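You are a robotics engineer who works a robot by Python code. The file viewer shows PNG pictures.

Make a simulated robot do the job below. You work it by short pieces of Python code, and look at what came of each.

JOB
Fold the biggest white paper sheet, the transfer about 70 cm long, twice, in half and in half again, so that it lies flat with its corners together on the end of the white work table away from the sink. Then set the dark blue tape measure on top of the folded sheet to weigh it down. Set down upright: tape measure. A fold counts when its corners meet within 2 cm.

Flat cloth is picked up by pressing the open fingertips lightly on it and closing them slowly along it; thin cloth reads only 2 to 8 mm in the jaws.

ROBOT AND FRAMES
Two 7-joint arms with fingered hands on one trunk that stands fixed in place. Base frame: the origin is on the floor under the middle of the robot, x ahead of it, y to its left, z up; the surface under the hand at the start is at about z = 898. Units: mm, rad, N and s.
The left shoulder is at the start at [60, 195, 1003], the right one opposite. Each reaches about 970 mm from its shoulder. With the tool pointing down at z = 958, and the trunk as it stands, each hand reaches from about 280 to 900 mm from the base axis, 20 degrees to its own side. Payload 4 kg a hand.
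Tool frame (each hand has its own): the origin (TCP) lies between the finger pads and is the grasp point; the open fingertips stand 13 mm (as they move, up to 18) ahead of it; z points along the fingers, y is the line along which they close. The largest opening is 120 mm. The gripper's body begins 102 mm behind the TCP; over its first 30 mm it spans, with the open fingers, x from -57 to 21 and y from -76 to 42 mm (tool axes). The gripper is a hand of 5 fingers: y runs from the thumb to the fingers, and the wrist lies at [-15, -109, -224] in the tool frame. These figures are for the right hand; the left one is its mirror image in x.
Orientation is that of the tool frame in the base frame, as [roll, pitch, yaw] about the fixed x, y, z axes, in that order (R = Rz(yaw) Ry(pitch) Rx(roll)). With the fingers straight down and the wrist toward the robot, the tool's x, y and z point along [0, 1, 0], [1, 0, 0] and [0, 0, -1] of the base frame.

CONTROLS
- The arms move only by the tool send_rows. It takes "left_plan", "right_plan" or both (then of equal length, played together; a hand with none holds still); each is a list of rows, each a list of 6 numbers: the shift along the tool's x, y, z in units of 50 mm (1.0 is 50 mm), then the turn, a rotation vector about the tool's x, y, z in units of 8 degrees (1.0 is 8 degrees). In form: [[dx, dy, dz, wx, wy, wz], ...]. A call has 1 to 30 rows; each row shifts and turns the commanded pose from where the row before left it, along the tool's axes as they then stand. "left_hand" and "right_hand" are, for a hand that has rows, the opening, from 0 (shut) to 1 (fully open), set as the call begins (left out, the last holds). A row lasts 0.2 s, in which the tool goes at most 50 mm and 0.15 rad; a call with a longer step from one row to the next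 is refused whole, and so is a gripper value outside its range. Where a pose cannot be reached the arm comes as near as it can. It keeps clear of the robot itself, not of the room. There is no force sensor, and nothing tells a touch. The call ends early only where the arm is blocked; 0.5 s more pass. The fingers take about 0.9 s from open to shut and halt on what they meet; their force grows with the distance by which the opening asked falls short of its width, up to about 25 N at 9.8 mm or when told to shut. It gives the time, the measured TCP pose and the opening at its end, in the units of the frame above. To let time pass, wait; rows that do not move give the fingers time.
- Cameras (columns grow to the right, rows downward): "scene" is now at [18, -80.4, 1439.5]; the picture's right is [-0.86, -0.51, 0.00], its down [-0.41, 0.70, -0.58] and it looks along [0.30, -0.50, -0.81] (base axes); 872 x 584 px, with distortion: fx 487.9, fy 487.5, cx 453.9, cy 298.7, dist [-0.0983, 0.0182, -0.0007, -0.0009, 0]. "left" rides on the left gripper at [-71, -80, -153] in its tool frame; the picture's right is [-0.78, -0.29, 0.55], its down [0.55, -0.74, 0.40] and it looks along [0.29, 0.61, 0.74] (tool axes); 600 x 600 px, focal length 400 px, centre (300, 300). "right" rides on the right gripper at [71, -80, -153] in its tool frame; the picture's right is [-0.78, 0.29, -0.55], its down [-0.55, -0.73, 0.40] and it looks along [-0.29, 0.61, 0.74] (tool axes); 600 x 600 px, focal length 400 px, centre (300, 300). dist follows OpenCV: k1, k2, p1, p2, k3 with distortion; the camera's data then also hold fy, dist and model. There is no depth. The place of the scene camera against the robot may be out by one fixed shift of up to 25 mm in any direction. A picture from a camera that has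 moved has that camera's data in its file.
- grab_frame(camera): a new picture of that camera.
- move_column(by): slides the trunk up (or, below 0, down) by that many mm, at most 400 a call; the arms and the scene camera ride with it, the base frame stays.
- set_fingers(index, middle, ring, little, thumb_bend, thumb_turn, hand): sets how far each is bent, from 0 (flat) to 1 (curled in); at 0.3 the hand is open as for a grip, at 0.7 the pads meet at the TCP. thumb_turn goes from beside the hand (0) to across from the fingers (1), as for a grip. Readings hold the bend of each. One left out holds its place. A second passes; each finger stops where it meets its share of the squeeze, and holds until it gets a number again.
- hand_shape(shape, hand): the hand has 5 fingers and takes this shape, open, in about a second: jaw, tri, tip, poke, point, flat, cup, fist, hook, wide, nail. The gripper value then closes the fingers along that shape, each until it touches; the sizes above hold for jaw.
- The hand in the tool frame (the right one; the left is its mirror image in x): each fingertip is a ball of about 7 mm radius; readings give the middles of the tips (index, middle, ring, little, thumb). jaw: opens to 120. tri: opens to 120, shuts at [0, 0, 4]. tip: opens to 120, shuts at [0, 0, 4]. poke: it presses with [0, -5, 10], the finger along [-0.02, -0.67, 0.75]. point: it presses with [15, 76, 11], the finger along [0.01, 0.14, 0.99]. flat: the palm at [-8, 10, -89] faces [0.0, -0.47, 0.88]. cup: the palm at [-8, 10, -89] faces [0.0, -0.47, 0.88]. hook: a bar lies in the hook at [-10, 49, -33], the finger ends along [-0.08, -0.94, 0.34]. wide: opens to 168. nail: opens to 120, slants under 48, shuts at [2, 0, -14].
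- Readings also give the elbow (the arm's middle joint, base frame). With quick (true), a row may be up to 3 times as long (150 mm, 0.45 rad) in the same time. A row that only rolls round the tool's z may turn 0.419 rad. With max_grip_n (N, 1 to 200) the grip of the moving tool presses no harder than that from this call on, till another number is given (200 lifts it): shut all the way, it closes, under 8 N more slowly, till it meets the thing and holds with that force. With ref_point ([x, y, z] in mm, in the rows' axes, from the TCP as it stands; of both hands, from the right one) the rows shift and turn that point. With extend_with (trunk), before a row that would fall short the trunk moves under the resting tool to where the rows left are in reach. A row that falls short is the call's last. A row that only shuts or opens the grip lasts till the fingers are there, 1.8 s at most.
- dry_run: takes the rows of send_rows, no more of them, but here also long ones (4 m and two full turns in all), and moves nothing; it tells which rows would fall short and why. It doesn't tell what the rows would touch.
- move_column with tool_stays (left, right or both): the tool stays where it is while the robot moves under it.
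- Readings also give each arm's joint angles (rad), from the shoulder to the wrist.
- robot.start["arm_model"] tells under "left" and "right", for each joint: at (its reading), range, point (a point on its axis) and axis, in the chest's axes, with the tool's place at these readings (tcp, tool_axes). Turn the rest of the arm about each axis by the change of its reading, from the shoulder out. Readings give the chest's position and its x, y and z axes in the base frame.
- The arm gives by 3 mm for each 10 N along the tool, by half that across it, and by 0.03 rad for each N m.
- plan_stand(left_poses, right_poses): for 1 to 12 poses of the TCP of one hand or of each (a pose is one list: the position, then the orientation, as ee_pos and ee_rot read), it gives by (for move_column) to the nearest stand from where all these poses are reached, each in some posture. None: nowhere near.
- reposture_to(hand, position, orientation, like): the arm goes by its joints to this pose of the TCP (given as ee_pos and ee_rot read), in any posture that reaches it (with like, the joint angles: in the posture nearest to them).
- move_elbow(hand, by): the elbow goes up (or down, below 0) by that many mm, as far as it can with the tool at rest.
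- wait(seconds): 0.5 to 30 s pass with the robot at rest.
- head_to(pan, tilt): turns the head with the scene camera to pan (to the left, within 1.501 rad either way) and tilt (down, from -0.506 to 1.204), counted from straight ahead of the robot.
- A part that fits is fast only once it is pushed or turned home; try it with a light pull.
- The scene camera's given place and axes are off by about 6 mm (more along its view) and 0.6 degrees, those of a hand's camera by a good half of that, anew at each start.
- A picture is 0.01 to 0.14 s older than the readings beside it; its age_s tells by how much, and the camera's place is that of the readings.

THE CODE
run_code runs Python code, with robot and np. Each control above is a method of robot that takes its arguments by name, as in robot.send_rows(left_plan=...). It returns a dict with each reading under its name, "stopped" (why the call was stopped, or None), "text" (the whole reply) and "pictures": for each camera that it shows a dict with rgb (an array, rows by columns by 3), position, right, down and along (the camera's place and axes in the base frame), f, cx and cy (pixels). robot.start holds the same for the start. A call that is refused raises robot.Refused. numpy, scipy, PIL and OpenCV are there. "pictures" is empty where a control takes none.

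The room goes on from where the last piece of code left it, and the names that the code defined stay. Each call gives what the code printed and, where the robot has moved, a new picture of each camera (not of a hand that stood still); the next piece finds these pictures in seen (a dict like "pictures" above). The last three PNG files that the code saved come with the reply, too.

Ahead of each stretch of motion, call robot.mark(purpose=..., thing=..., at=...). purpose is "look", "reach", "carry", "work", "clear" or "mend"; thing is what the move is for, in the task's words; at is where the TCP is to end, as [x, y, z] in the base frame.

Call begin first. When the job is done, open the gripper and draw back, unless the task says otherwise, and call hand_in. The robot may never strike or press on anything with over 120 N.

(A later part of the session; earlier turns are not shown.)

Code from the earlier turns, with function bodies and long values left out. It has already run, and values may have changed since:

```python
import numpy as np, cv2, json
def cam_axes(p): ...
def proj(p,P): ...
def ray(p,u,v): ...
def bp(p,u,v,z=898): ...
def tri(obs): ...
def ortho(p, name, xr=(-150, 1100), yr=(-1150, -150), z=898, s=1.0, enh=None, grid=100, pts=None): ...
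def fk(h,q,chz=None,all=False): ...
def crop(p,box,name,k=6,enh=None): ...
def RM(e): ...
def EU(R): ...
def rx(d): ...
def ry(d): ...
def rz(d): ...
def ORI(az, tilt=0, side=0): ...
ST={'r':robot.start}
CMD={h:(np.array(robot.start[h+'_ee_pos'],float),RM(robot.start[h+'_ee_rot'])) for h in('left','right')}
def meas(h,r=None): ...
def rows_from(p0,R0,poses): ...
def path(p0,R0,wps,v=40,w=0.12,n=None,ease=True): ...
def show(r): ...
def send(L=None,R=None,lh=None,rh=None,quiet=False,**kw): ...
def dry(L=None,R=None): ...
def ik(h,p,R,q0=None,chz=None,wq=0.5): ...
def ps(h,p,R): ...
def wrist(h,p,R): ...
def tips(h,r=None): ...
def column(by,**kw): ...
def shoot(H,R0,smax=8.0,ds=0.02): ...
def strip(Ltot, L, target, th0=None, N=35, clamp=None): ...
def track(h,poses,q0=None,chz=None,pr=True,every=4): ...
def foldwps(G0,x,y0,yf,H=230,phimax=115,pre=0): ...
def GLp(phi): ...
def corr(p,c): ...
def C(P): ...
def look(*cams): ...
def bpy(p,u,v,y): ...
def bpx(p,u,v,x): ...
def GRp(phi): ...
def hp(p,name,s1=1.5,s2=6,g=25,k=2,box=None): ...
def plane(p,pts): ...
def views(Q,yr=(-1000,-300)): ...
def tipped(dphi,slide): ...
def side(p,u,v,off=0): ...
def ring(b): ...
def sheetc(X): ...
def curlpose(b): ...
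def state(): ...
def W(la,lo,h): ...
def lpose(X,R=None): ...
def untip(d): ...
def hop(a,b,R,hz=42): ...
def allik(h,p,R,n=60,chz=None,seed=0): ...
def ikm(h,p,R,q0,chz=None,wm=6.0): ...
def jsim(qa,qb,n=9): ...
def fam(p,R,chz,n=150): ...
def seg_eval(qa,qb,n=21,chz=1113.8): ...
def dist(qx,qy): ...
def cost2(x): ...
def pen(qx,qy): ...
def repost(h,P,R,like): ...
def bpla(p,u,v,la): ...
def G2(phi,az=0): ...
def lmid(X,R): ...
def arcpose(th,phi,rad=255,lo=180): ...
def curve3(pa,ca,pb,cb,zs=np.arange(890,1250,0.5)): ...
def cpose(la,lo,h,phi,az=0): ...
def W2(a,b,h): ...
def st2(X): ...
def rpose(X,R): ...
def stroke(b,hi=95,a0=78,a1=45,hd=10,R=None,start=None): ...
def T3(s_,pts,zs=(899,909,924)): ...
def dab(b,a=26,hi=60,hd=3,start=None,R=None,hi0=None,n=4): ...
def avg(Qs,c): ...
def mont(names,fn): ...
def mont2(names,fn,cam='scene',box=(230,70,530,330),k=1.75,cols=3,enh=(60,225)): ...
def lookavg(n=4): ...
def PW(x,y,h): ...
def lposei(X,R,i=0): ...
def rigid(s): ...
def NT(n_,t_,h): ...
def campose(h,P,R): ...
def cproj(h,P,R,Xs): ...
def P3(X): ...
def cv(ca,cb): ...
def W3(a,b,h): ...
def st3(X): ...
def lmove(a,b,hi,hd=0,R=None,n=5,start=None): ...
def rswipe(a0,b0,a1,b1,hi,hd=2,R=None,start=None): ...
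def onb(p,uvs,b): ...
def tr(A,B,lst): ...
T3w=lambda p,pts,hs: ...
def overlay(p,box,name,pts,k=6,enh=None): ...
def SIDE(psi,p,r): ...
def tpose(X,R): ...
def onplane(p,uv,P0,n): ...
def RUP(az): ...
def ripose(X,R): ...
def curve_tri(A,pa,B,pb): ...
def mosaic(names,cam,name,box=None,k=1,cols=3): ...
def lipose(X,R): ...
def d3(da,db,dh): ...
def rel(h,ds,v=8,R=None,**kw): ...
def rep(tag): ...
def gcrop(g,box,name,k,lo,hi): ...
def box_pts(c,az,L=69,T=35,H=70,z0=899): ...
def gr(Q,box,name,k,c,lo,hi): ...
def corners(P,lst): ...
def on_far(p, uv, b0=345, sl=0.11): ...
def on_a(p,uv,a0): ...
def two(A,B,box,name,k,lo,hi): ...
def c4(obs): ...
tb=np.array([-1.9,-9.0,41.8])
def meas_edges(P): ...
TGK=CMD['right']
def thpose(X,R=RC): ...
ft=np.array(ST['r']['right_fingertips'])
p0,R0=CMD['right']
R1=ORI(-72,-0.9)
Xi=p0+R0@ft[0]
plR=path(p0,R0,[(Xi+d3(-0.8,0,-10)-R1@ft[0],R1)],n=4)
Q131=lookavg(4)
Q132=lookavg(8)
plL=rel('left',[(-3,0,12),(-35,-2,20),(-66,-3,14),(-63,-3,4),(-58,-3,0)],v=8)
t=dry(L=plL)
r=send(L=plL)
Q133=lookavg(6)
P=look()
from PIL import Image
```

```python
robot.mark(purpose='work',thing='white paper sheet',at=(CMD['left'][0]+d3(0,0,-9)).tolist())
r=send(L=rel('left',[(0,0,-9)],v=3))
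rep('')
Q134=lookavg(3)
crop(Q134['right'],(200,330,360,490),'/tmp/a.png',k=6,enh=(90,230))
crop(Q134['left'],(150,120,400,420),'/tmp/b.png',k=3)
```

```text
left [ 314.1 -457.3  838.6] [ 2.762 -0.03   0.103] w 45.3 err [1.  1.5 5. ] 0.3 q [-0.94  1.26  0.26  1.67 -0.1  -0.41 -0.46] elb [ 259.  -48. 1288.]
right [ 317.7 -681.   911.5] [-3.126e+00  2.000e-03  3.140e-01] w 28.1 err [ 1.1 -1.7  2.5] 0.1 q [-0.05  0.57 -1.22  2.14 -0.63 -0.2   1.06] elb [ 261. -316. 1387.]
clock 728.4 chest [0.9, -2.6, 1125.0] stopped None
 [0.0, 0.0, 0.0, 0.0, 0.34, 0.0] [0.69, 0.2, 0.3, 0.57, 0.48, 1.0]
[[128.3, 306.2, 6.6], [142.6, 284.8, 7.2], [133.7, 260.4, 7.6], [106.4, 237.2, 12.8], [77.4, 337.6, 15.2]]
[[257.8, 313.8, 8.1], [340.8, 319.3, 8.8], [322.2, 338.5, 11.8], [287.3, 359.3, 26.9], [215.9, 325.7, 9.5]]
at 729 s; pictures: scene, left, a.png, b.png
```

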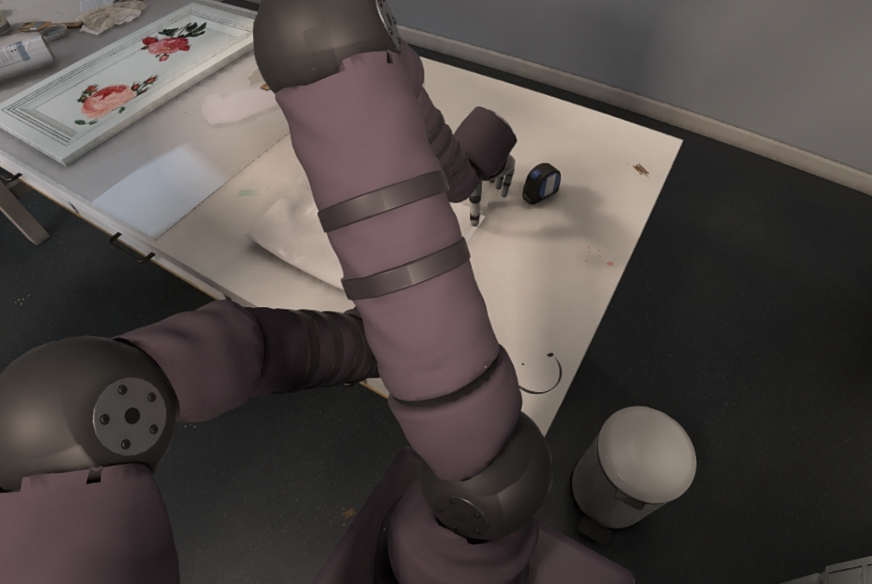

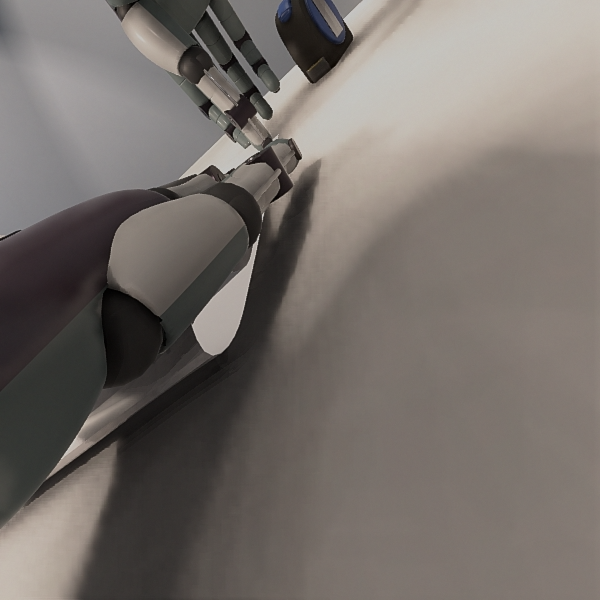

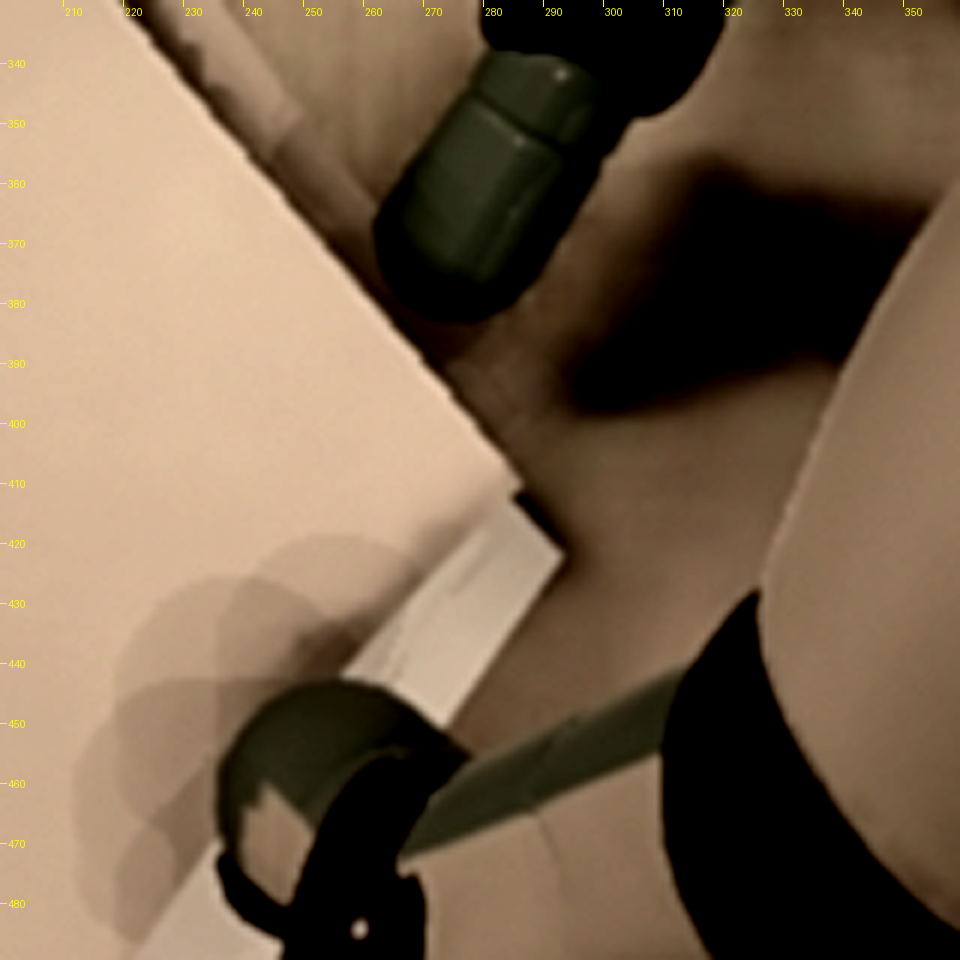

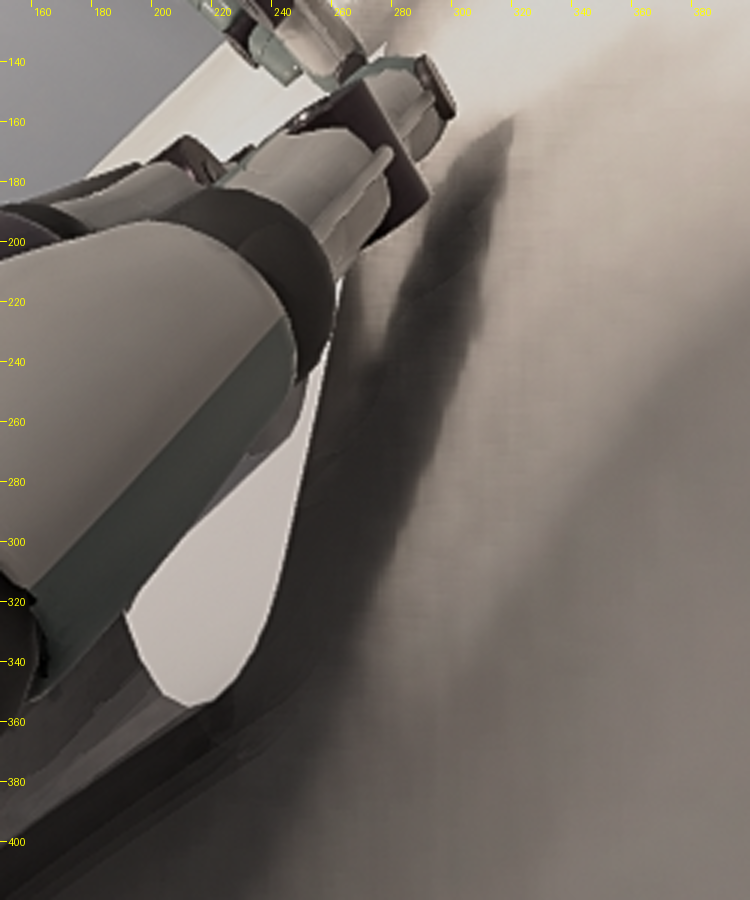

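```python
robot.mark(purpose='clear',thing='white paper sheet',at=(CMD['right'][0]+d3(0,0,45)).tolist())
r=send(R=rel('right',[(0,0,10),(0,0,45)],v=12))
rep('')
Q135=lookavg(3)
crop(Q135['right'],(200,330,360,490),'/tmp/a.png',k=6,enh=(90,230))
crop(Q135['left'],(220,80,380,240),'/tmp/b.png',k=6)
```

```text
left [ 314.1 -457.3  838.1] [ 2.763 -0.03   0.104] w 45.3 err [1.  1.5 4.5] 0.3 q [-0.94  1.26  0.26  1.67 -0.1  -0.41 -0.46] elb [ 259.  -48. 1288.]
right [ 317.8 -679.7  954.2] [-3.126  0.004  0.313] w 27.6 err [ 1.2 -0.4  0.2] 0.2 q [-0.19  0.44 -1.3   2.14 -0.67 -0.05  1.02] elb [ 221. -309. 1420.]
clock 730.8 chest [0.9, -2.8, 1125.0] stopped None
 [0.0, 0.0, 0.0, 0.0, 0.34, 0.0] [0.69, 0.2, 0.3, 0.57, 0.48, 1.0]
[[128.3, 306.1, 6.0], [142.7, 284.7, 6.6], [133.8, 260.3, 7.0], [106.4, 237.1, 12.2], [77.5, 337.5, 14.6]]
[[256.6, 313.5, 50.8], [339.6, 319.1, 51.6], [320.9, 338.2, 54.6], [286.0, 359.0, 69.7], [216.1, 325.2, 51.3]]
at 731 s; pictures: scene, right, a.png, b.png
```

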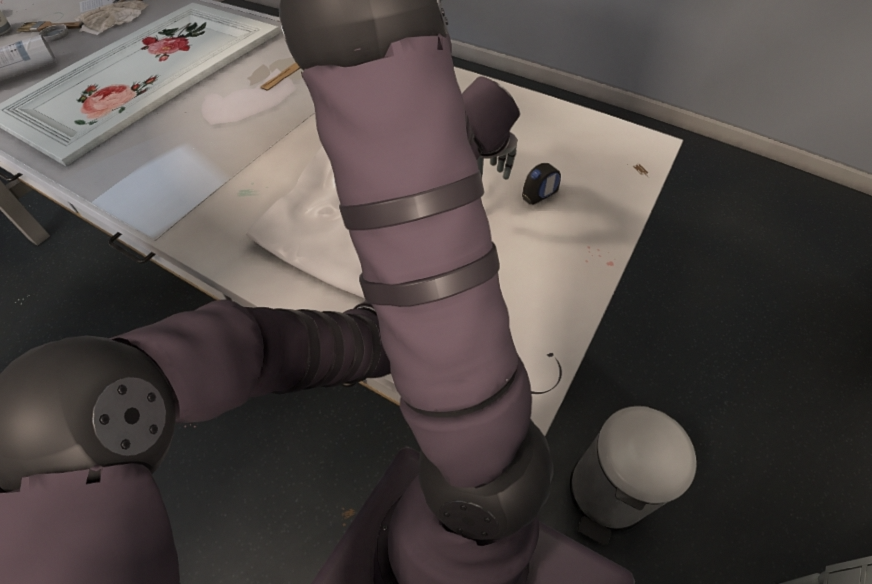

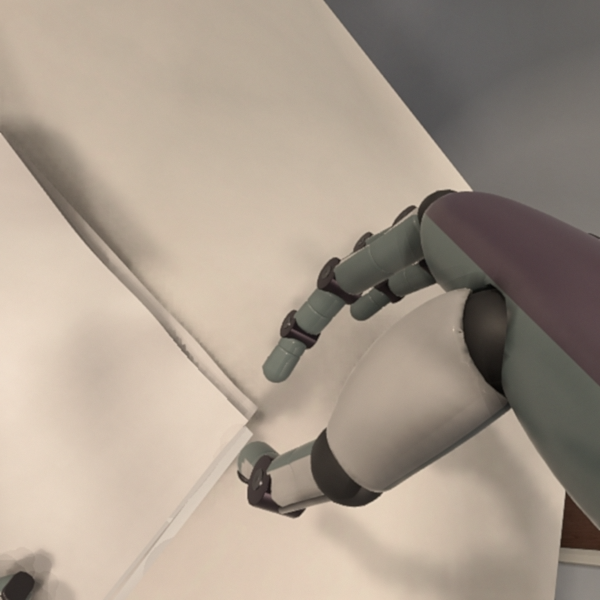

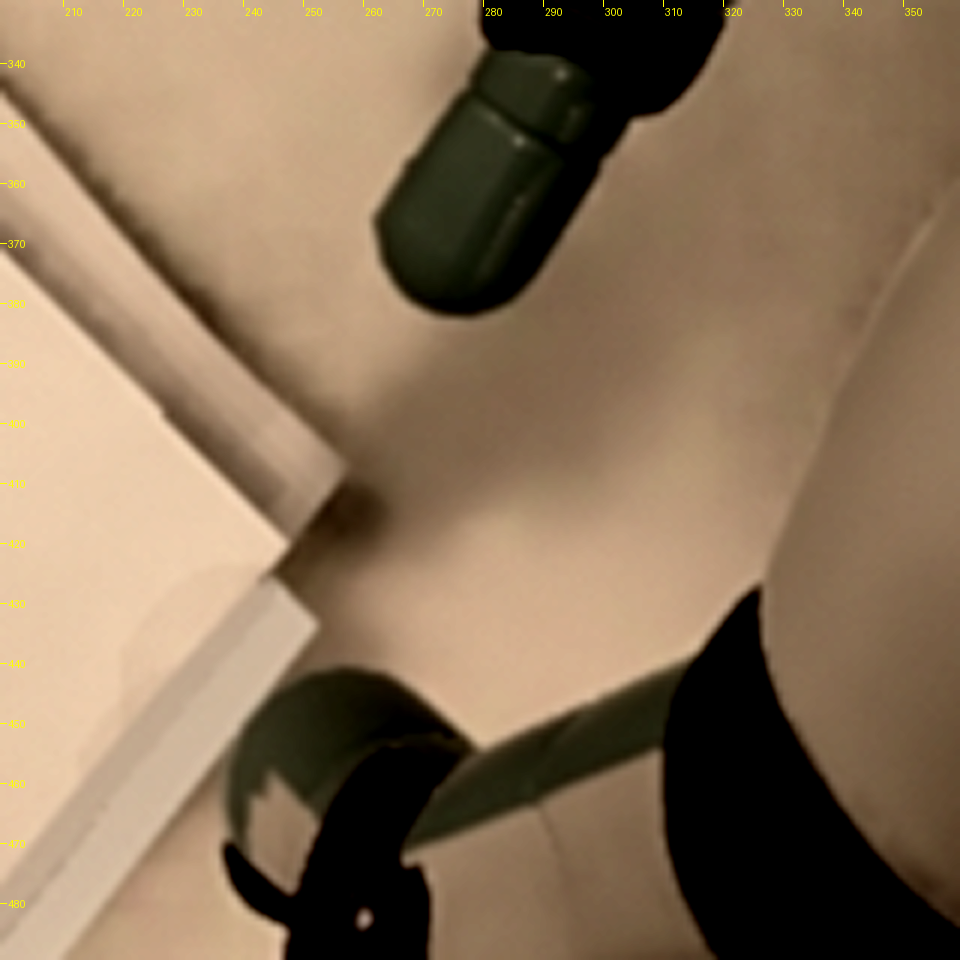

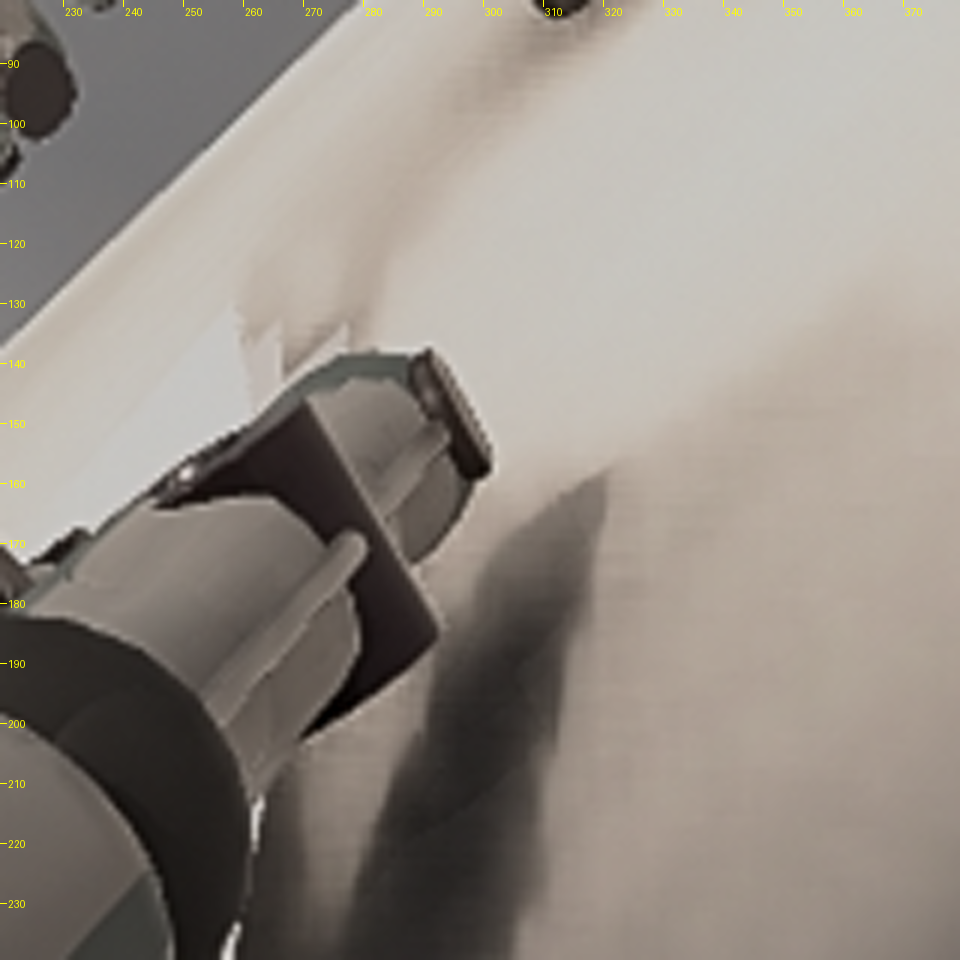

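```python
Rr,Ll=Q135['right'],Q135['left']
for nm,uv in [('B2',(247.5,420)),('T1',(257.3,407.2)),('B1',(252.6,433.5))]:
    for ul in [(259,130),(266,133),(277,133)]:
        X=tri([(Rr,*uv),(Ll,*ul)]); print(nm,ul,st3(X[0]),np.round(X[1],1).tolist())
Q=lookavg(8)
crop(Q['left'],(240,110,300,170),'/tmp/b.png',k=14,enh=(150,215))
crop(Q['right'],(190,380,280,470),'/tmp/a.png',k=10,enh=(150,230))
```

```text
B2 (259, 130) [246.1 326.3  10.1] [[2.4, 1.1], [-0.8, 1.6]]
B2 (266, 133) [248.7 328.6   4.2] [[2.9, 1.3], [-1.0, 2.0]]
B2 (277, 133) [252.2 333.3  -3.1] [[6.3, 2.9], [-2.2, 4.5]]
T1 (259, 130) [255.4 326.7   9.4] [[0.6, 0.3], [-0.2, 0.4]]
T1 (266, 133) [258.3 329.    3.3] [[1.1, 0.5], [-0.4, 0.8]]
T1 (277, 133) [262.3 333.9  -4.2] [[4.5, 2.1], [-1.6, 3.2]]
B1 (259, 130) [240.7 329.1  11.6] [[-2.2, -1.0], [0.7, -1.5]]
B1 (266, 133) [243.  331.5   5.9] [[-1.7, -0.7], [0.5, -1.2]]
B1 (277, 133) [246.4 336.2  -1.3] [[1.7, 0.8], [-0.6, 1.2]]
at 731 s; pictures: b.png, a.png
```

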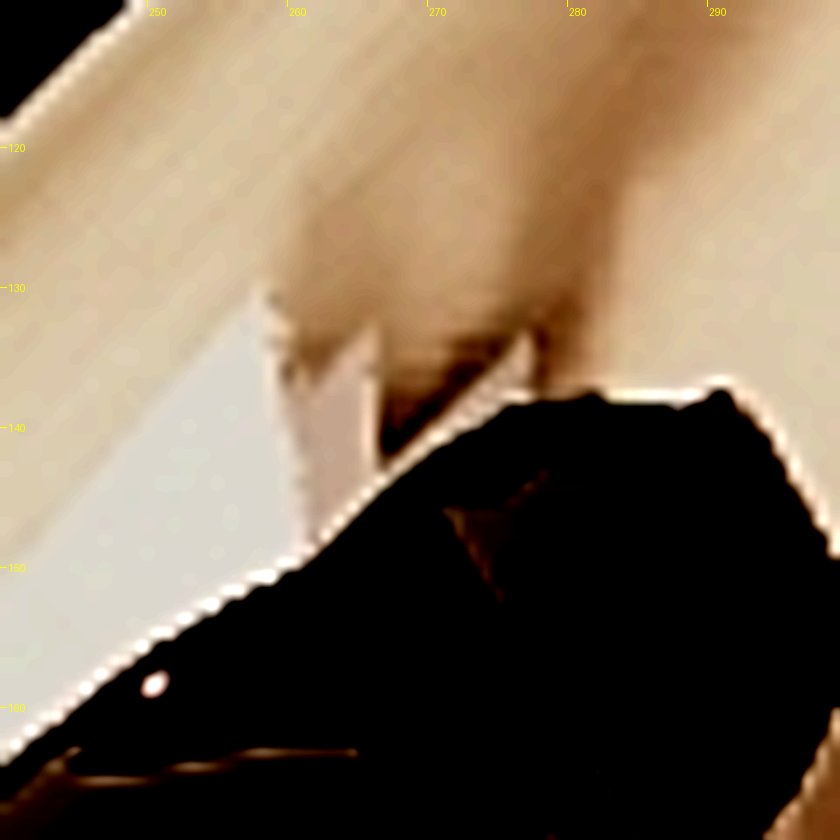

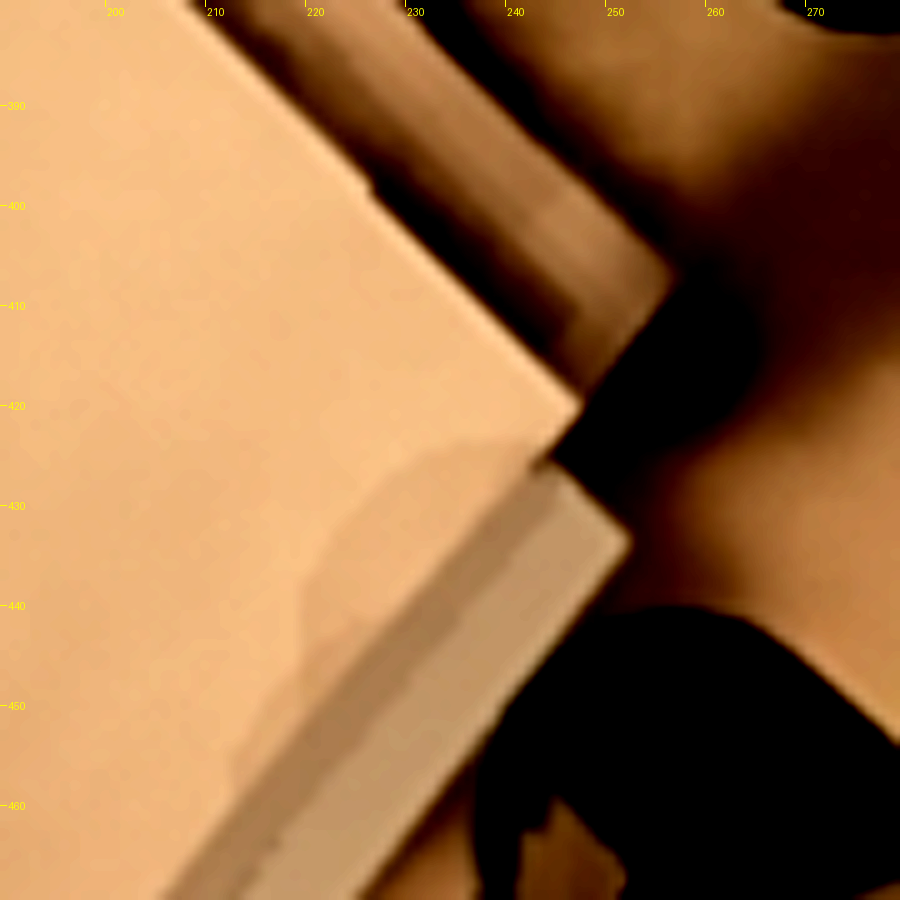

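```python
pre=(TGK[0]+np.array([0,0,62.]),TGK[1])
p,R0=CMD['right']
pl=path(p,R0,[(W3(280,335,92),ORI(-62,0)),(W3(310,380,110),ORI(-42,0.5)),pre],v=35,w=0.11)
print(len(pl), dry(R=pl))
robot.mark(purpose='reach',thing='dark blue tape measure',at=TGK[0].tolist())
r=send(R=pl,rh=0.62)
rep('')
Q136=lookavg(3)
```

```text
10 every row is in reach
right fingertips at the last pose, as now bent (base frame): [[255.0, -783.0, 1001.0], [325.0, -827.0, 1003.0], [299.0, -834.0, 1006.0], [259.0, -837.0, 1021.0], [213.0, -775.0, 1002.0]]
left [ 313.9 -457.3  838.2] [ 2.764 -0.029  0.106] w 45.3 err [0.8 1.5 4.6] 0.4 q [-0.93  1.26  0.26  1.67 -0.1  -0.41 -0.46] elb [ 262.  -48. 1293.]
right [ 245.  -786.7 1007.1] [-3.140e+00  2.000e-03  1.223e+00] w 75.8 err [ 0.8 -1.6  1.3] 0.2 q [ 1.53  0.31  0.3   1.36  0.46  0.81 -1.25] elb [  76. -438. 1384.]
clock 734.3 chest [0.6, -2.1, 1125.9] stopped None
 [0.0, 0.0, 0.0, 0.0, 0.34, 0.0] [0.45, 0.45, 0.45, 0.45, 0.44, 0.99]
[[128.4, 306.0, 6.0], [142.7, 284.6, 6.6], [133.8, 260.3, 6.9], [106.3, 237.1, 12.2], [77.6, 337.6, 14.7]]
[[359.0, 369.3, 102.8], [374.9, 377.7, 102.8], [388.9, 385.8, 107.5], [403.2, 390.0, 122.3], [320.3, 449.6, 104.7]]
at 734 s; pictures: scene, right
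```

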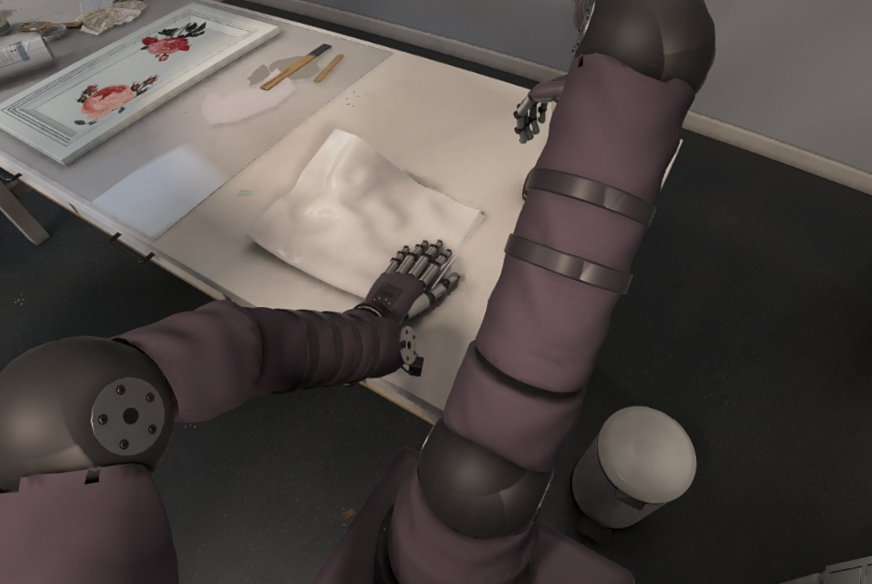

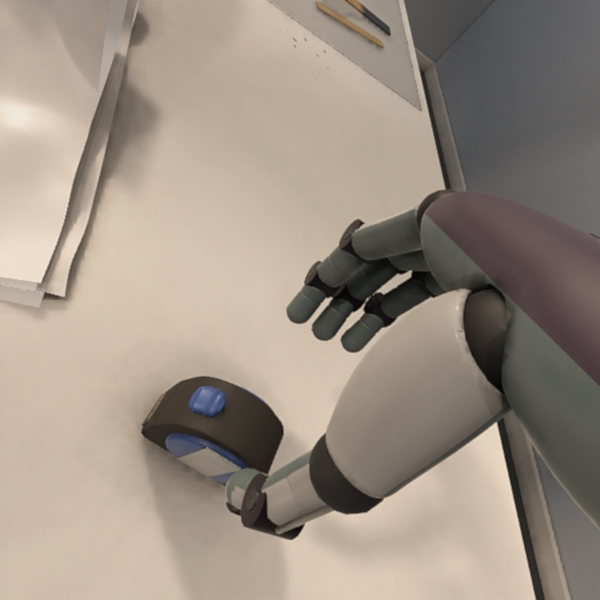

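```python
Rr=Q136['right']
overlay(Rr,(120,350,320,510),'/tmp/a.png',box_pts((235,-784),70,L=66,T=32,H=66),k=5)
crop(Rr,(0,240,100,330),'/tmp/b.png',k=9,enh=(110,230))
crop(Q136['scene'],(440,180,510,250),'/tmp/c.png',k=12,enh=(110,230))
```

```text
at 734 s; pictures: a.png, b.png, c.png
```

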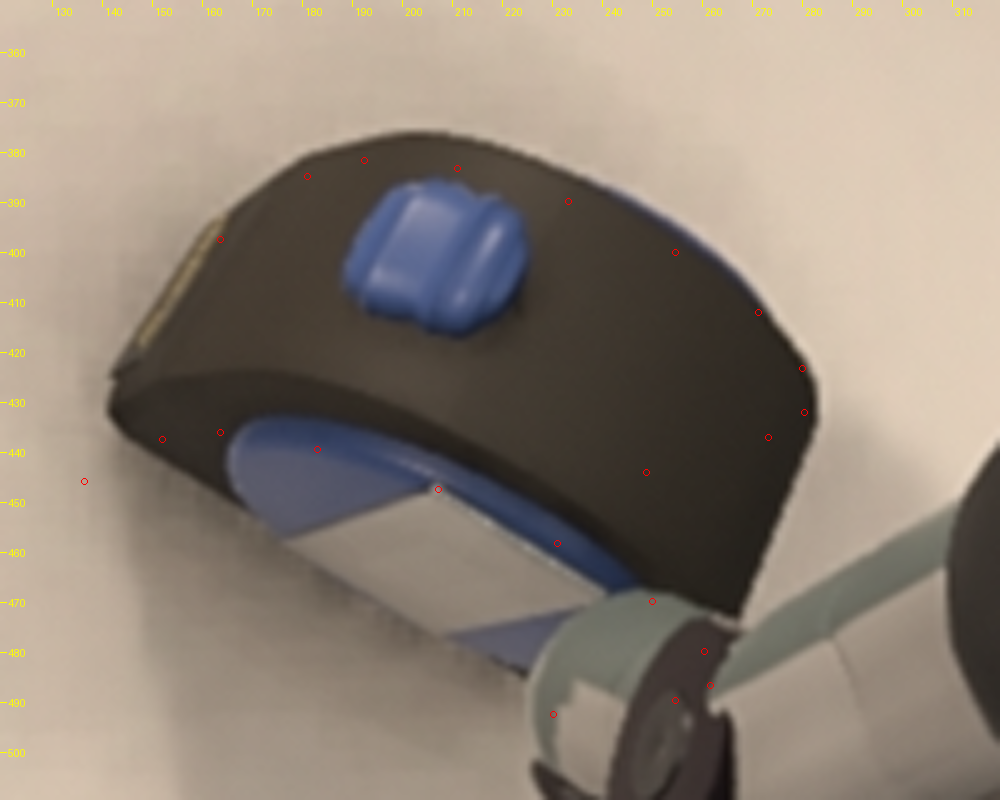

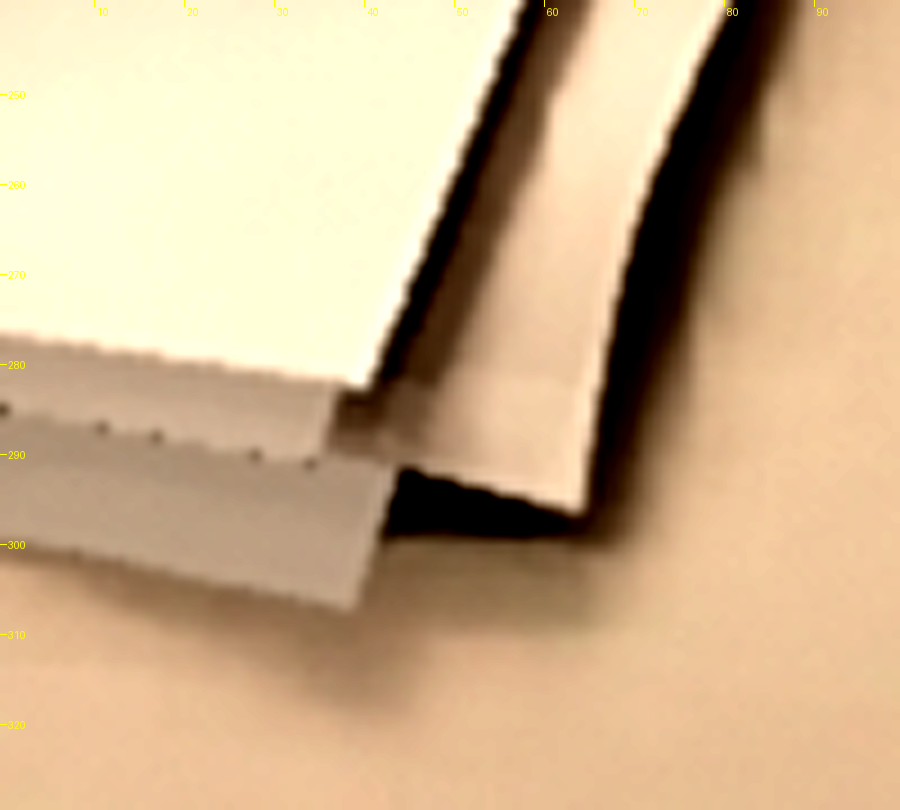

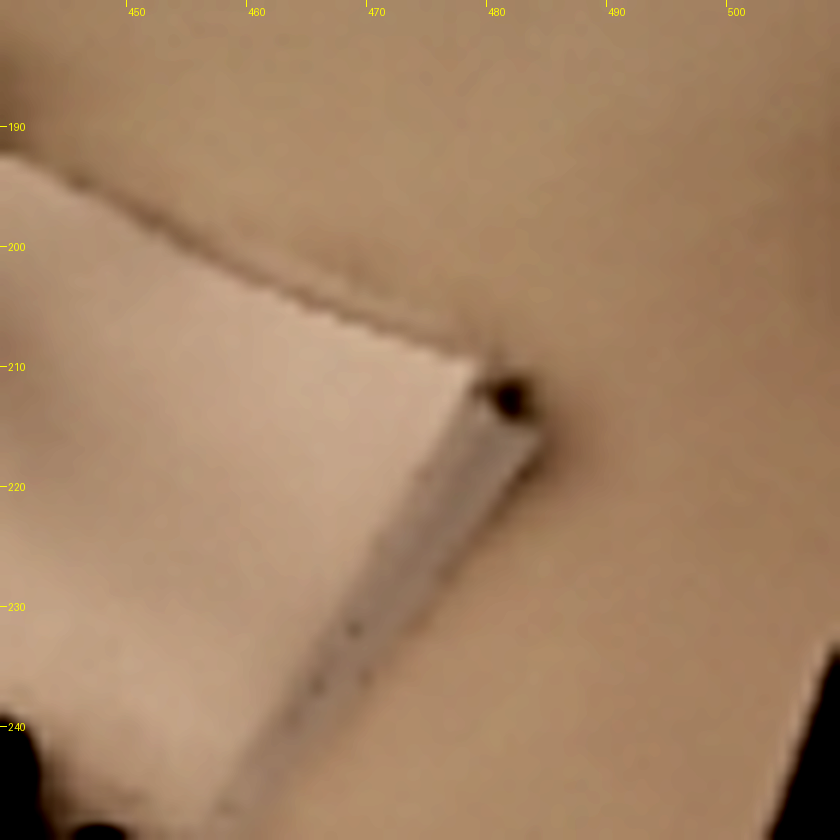

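```python
A,B=Q135['right'],Q136['right']
c4({'B2':[(A,247.5,420),(B,40.5,282.5)],'T1':[(A,257.3,407.2),(B,64.5,297)],'B1':[(A,252.6,433.5),(B,39,307.3)],'T2':[(A,243,426),(B,35,291)]})
T3w(B,[('T2',(35,291))],[2,4,6,8,10])
overlay(B,(120,350,320,510),'/tmp/a.png',box_pts((239,-785.5),70,L=66,T=30,H=66),k=5)
```

```text
B2 [244.9 324.5  11.4] [[-0.1, 0.6], [0.5, -0.2]]
T1 [258.  328.4   3.2] [[-0.1, 0.3], [0.2, -0.1]]
B1 [245.8 334.9  -0.7] [[-0.0, 0.2], [0.1, -0.1]]
T2 [243.3 326.5   4. ] [[-0.3, 1.5], [1.4, -0.5]]
{'B2-T1': (15.9, 13.7), 'B2-B1': (16.0, 10.4), 'B2-T2': (7.8, 2.6), 'T1-B1': (14.4, 13.8), 'T1-T2': (14.8, 14.8), 'B1-T2': (9.9, 8.8)}
T2 [[243.0, 326.0, 2.0], [243.0, 327.0, 4.0], [243.0, 328.0, 6.0], [243.0, 329.0, 8.0], [243.0, 330.0, 10.0]]
at 734 s; pictures: a.png
```

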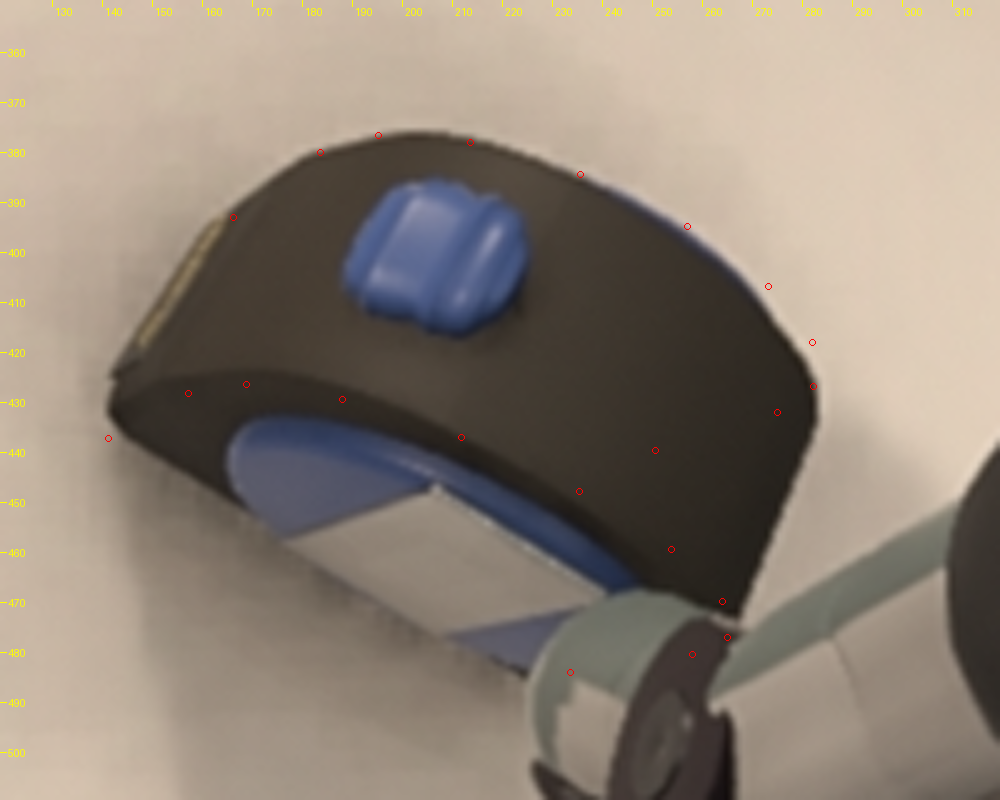

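```python
p,R0=CMD['right']
G=(TGK[0]+np.array([-1.0,0.5,-2.0]),ORI(-21))
pl=path(p,R0,[G],v=18)
r=send(R=pl)
if not r['stopped']:
    r=send(R=[G]*2,rh=0,max_grip_n=35)
    r=send(R=[G]*2)
rep('')
Q137=lookavg(2)
```

```text
left [ 313.9 -457.3  838.2] [ 2.762 -0.029  0.104] w 45.3 err [0.8 1.5 4.6] 0.4 q [-0.93  1.26  0.26  1.67 -0.1  -0.41 -0.46] elb [ 262.  -48. 1293.]
right [ 243.8 -785.8  942.9] [-3.137e+00  1.000e-03  1.209e+00] w 75.8 err [ 0.6 -1.2  1.1] 0.4 q [ 1.54  0.4   0.3   1.4   0.49  0.7  -1.32] elb [  77. -460. 1359.]
clock 735.8 chest [0.6, -2.2, 1125.9] stopped None
left [ 313.9 -457.2  838.2] [ 2.762 -0.031  0.105] w 45.3 err [0.8 1.6 4.6] 0.4 q [-0.93  1.26  0.26  1.67 -0.1  -0.41 -0.46] elb [ 262.  -48. 1293.]
right [ 243.8 -785.9  942.9] [-3.137e+00  1.000e-03  1.209e+00] w 20.3 err [ 0.6 -1.3  1.1] 0.4 q [ 1.54  0.4   0.3   1.4   0.49  0.7  -1.32] elb [  77. -460. 1359.]
clock 738.5 chest [0.6, -2.1, 1125.9] stopped None
left [ 313.9 -457.2  838.2] [ 2.762 -0.031  0.105] w 45.3 err [0.8 1.6 4.6] 0.4 q [-0.93  1.26  0.26  1.67 -0.1  -0.41 -0.46] elb [ 262.  -48. 1293.]
right [ 243.8 -785.9  942.9] [-3.135e+00 -1.000e-03  1.209e+00] w 20.2 err [ 0.6 -1.3  1.1] 0.5 q [ 1.54  0.4   0.3   1.4   0.49  0.7  -1.32] elb [  78. -462. 1359.]
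clock 739.0 chest [0.6, -2.1, 1125.9] stopped None
 [0.0, 0.0, 0.0, 0.0, 0.34, 0.0] [0.64, 0.65, 0.66, 0.69, 0.6, 1.0]
[[128.2, 306.2, 6.2], [142.5, 284.9, 6.8], [133.6, 260.5, 7.2], [106.1, 237.3, 12.5], [77.3, 337.7, 14.7]]
[[345.4, 396.4, 38.6], [359.6, 406.1, 38.6], [371.2, 415.0, 43.3], [384.5, 423.4, 58.8], [327.5, 433.3, 40.2]]
at 739 s; pictures: scene, right
```

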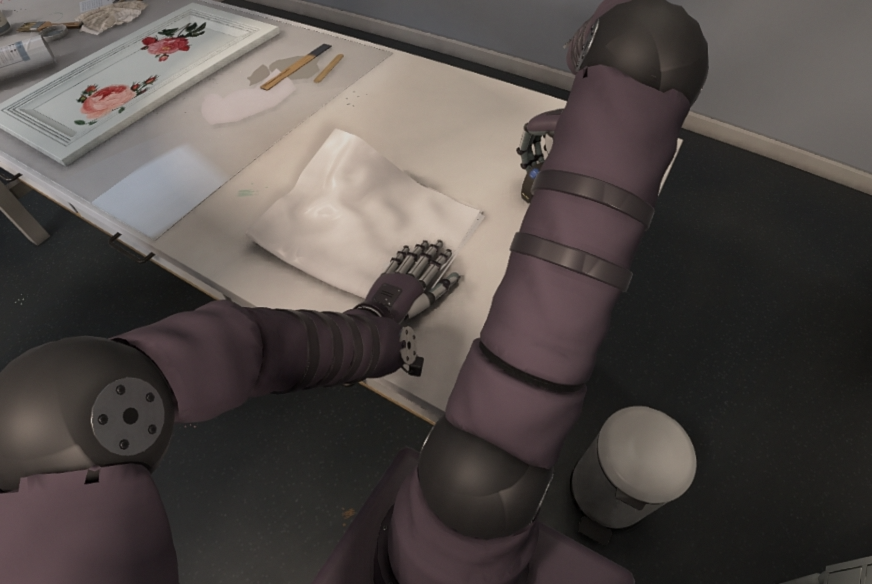

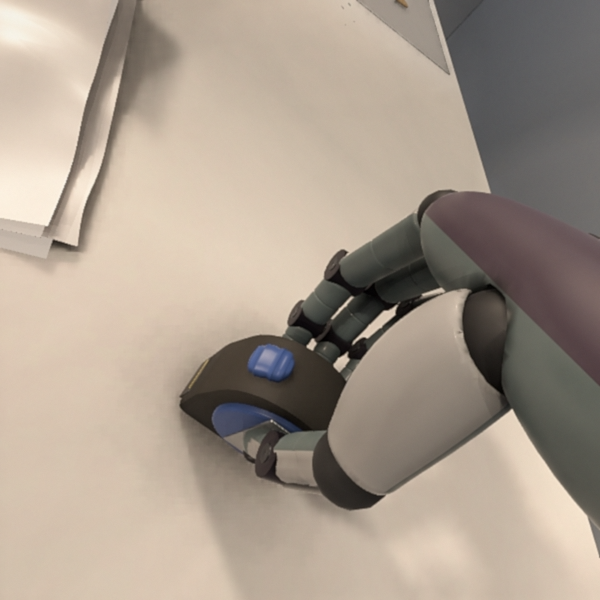

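```python
pm,Rm=meas('right')
T=np.array([W3(*t) for t in np.array(tips('right'))]) if False else None
r=ST['r']
print([k for k in r.keys()])
tw=np.array([W3(345.4,396.4,38.6),W3(359.6,406.1,38.6),W3(371.2,415,43.3),W3(327.5,433.3,40.2)])
tt=(tw-pm)@Rm; print(tt.round(1))
for dy in (-5.5,):
    c=pm+Rm@np.array([-2,dy,43.9]); print(c, st3(c))
    overlay(Q137['right'],(160,310,360,470),'/tmp/a.png',box_pts(c[:2],69,L=66,T=30,H=66),k=5)
```

```text
['stopped', 'text', 'clock', 'left_ee_pos', 'left_ee_rot', 'left_width', 'left_shape', 'left_bend', 'left_fingertips', 'left_joint angles', 'left_elbow', 'right_ee_pos', 'right_ee_rot', 'right_width', 'right_shape', 'right_bend', 'right_fingertips', 'right_joint angles', 'right_elbow', "right joints allow a turn about the tool's z of", 'trunk travel left (down, up)', 'chest position', 'chest axes', 'head pan, tilt', 'pictures']
[[  4.6  15.2   5.2]
 [-12.6  14.1   5.2]
 [-27.1  12.4   0.5]
 [  1.1 -25.7   3.9]]
[ 237.6931047  -785.68035158  899.03523527] [340.3 417.7   0. ]
at 739 s; pictures: a.png
```

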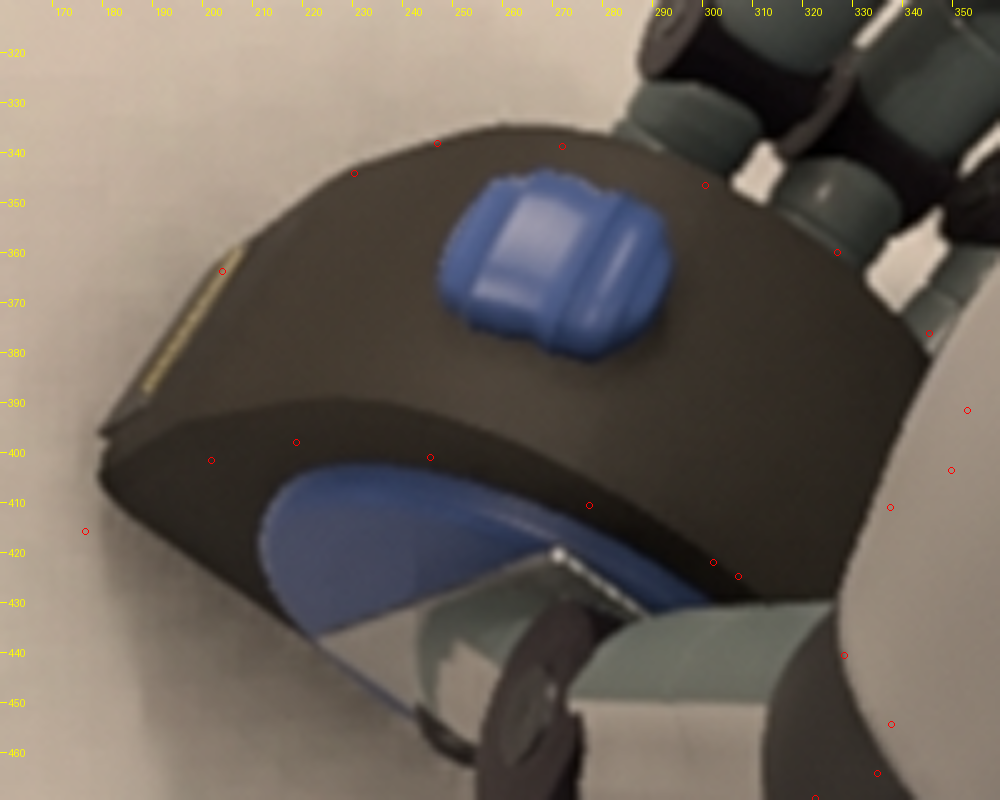

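```python
tb=np.array([-2,-3.5,43.9])
Q=lookavg(6)
crop(Q['scene'],(235,110,500,320),'/tmp/a.png',k=4,enh=(90,220))
crop(Q136['right'],(0,0,200,320),'/tmp/b.png',k=3,enh=(90,240))
crop(Q['scene'],(305,115,385,175),'/tmp/c.png',k=12,enh=(120,220))
T3w(Q['scene'],[('near tip',(336,129))],[0,10,20,30,40])
```

```text
near tip [[392.0, -60.0, 0.0], [380.0, -51.0, 10.0], [368.0, -43.0, 20.0], [356.0, -34.0, 30.0], [344.0, -25.0, 40.0]]
at 739 s; pictures: a.png, b.png, c.png
```

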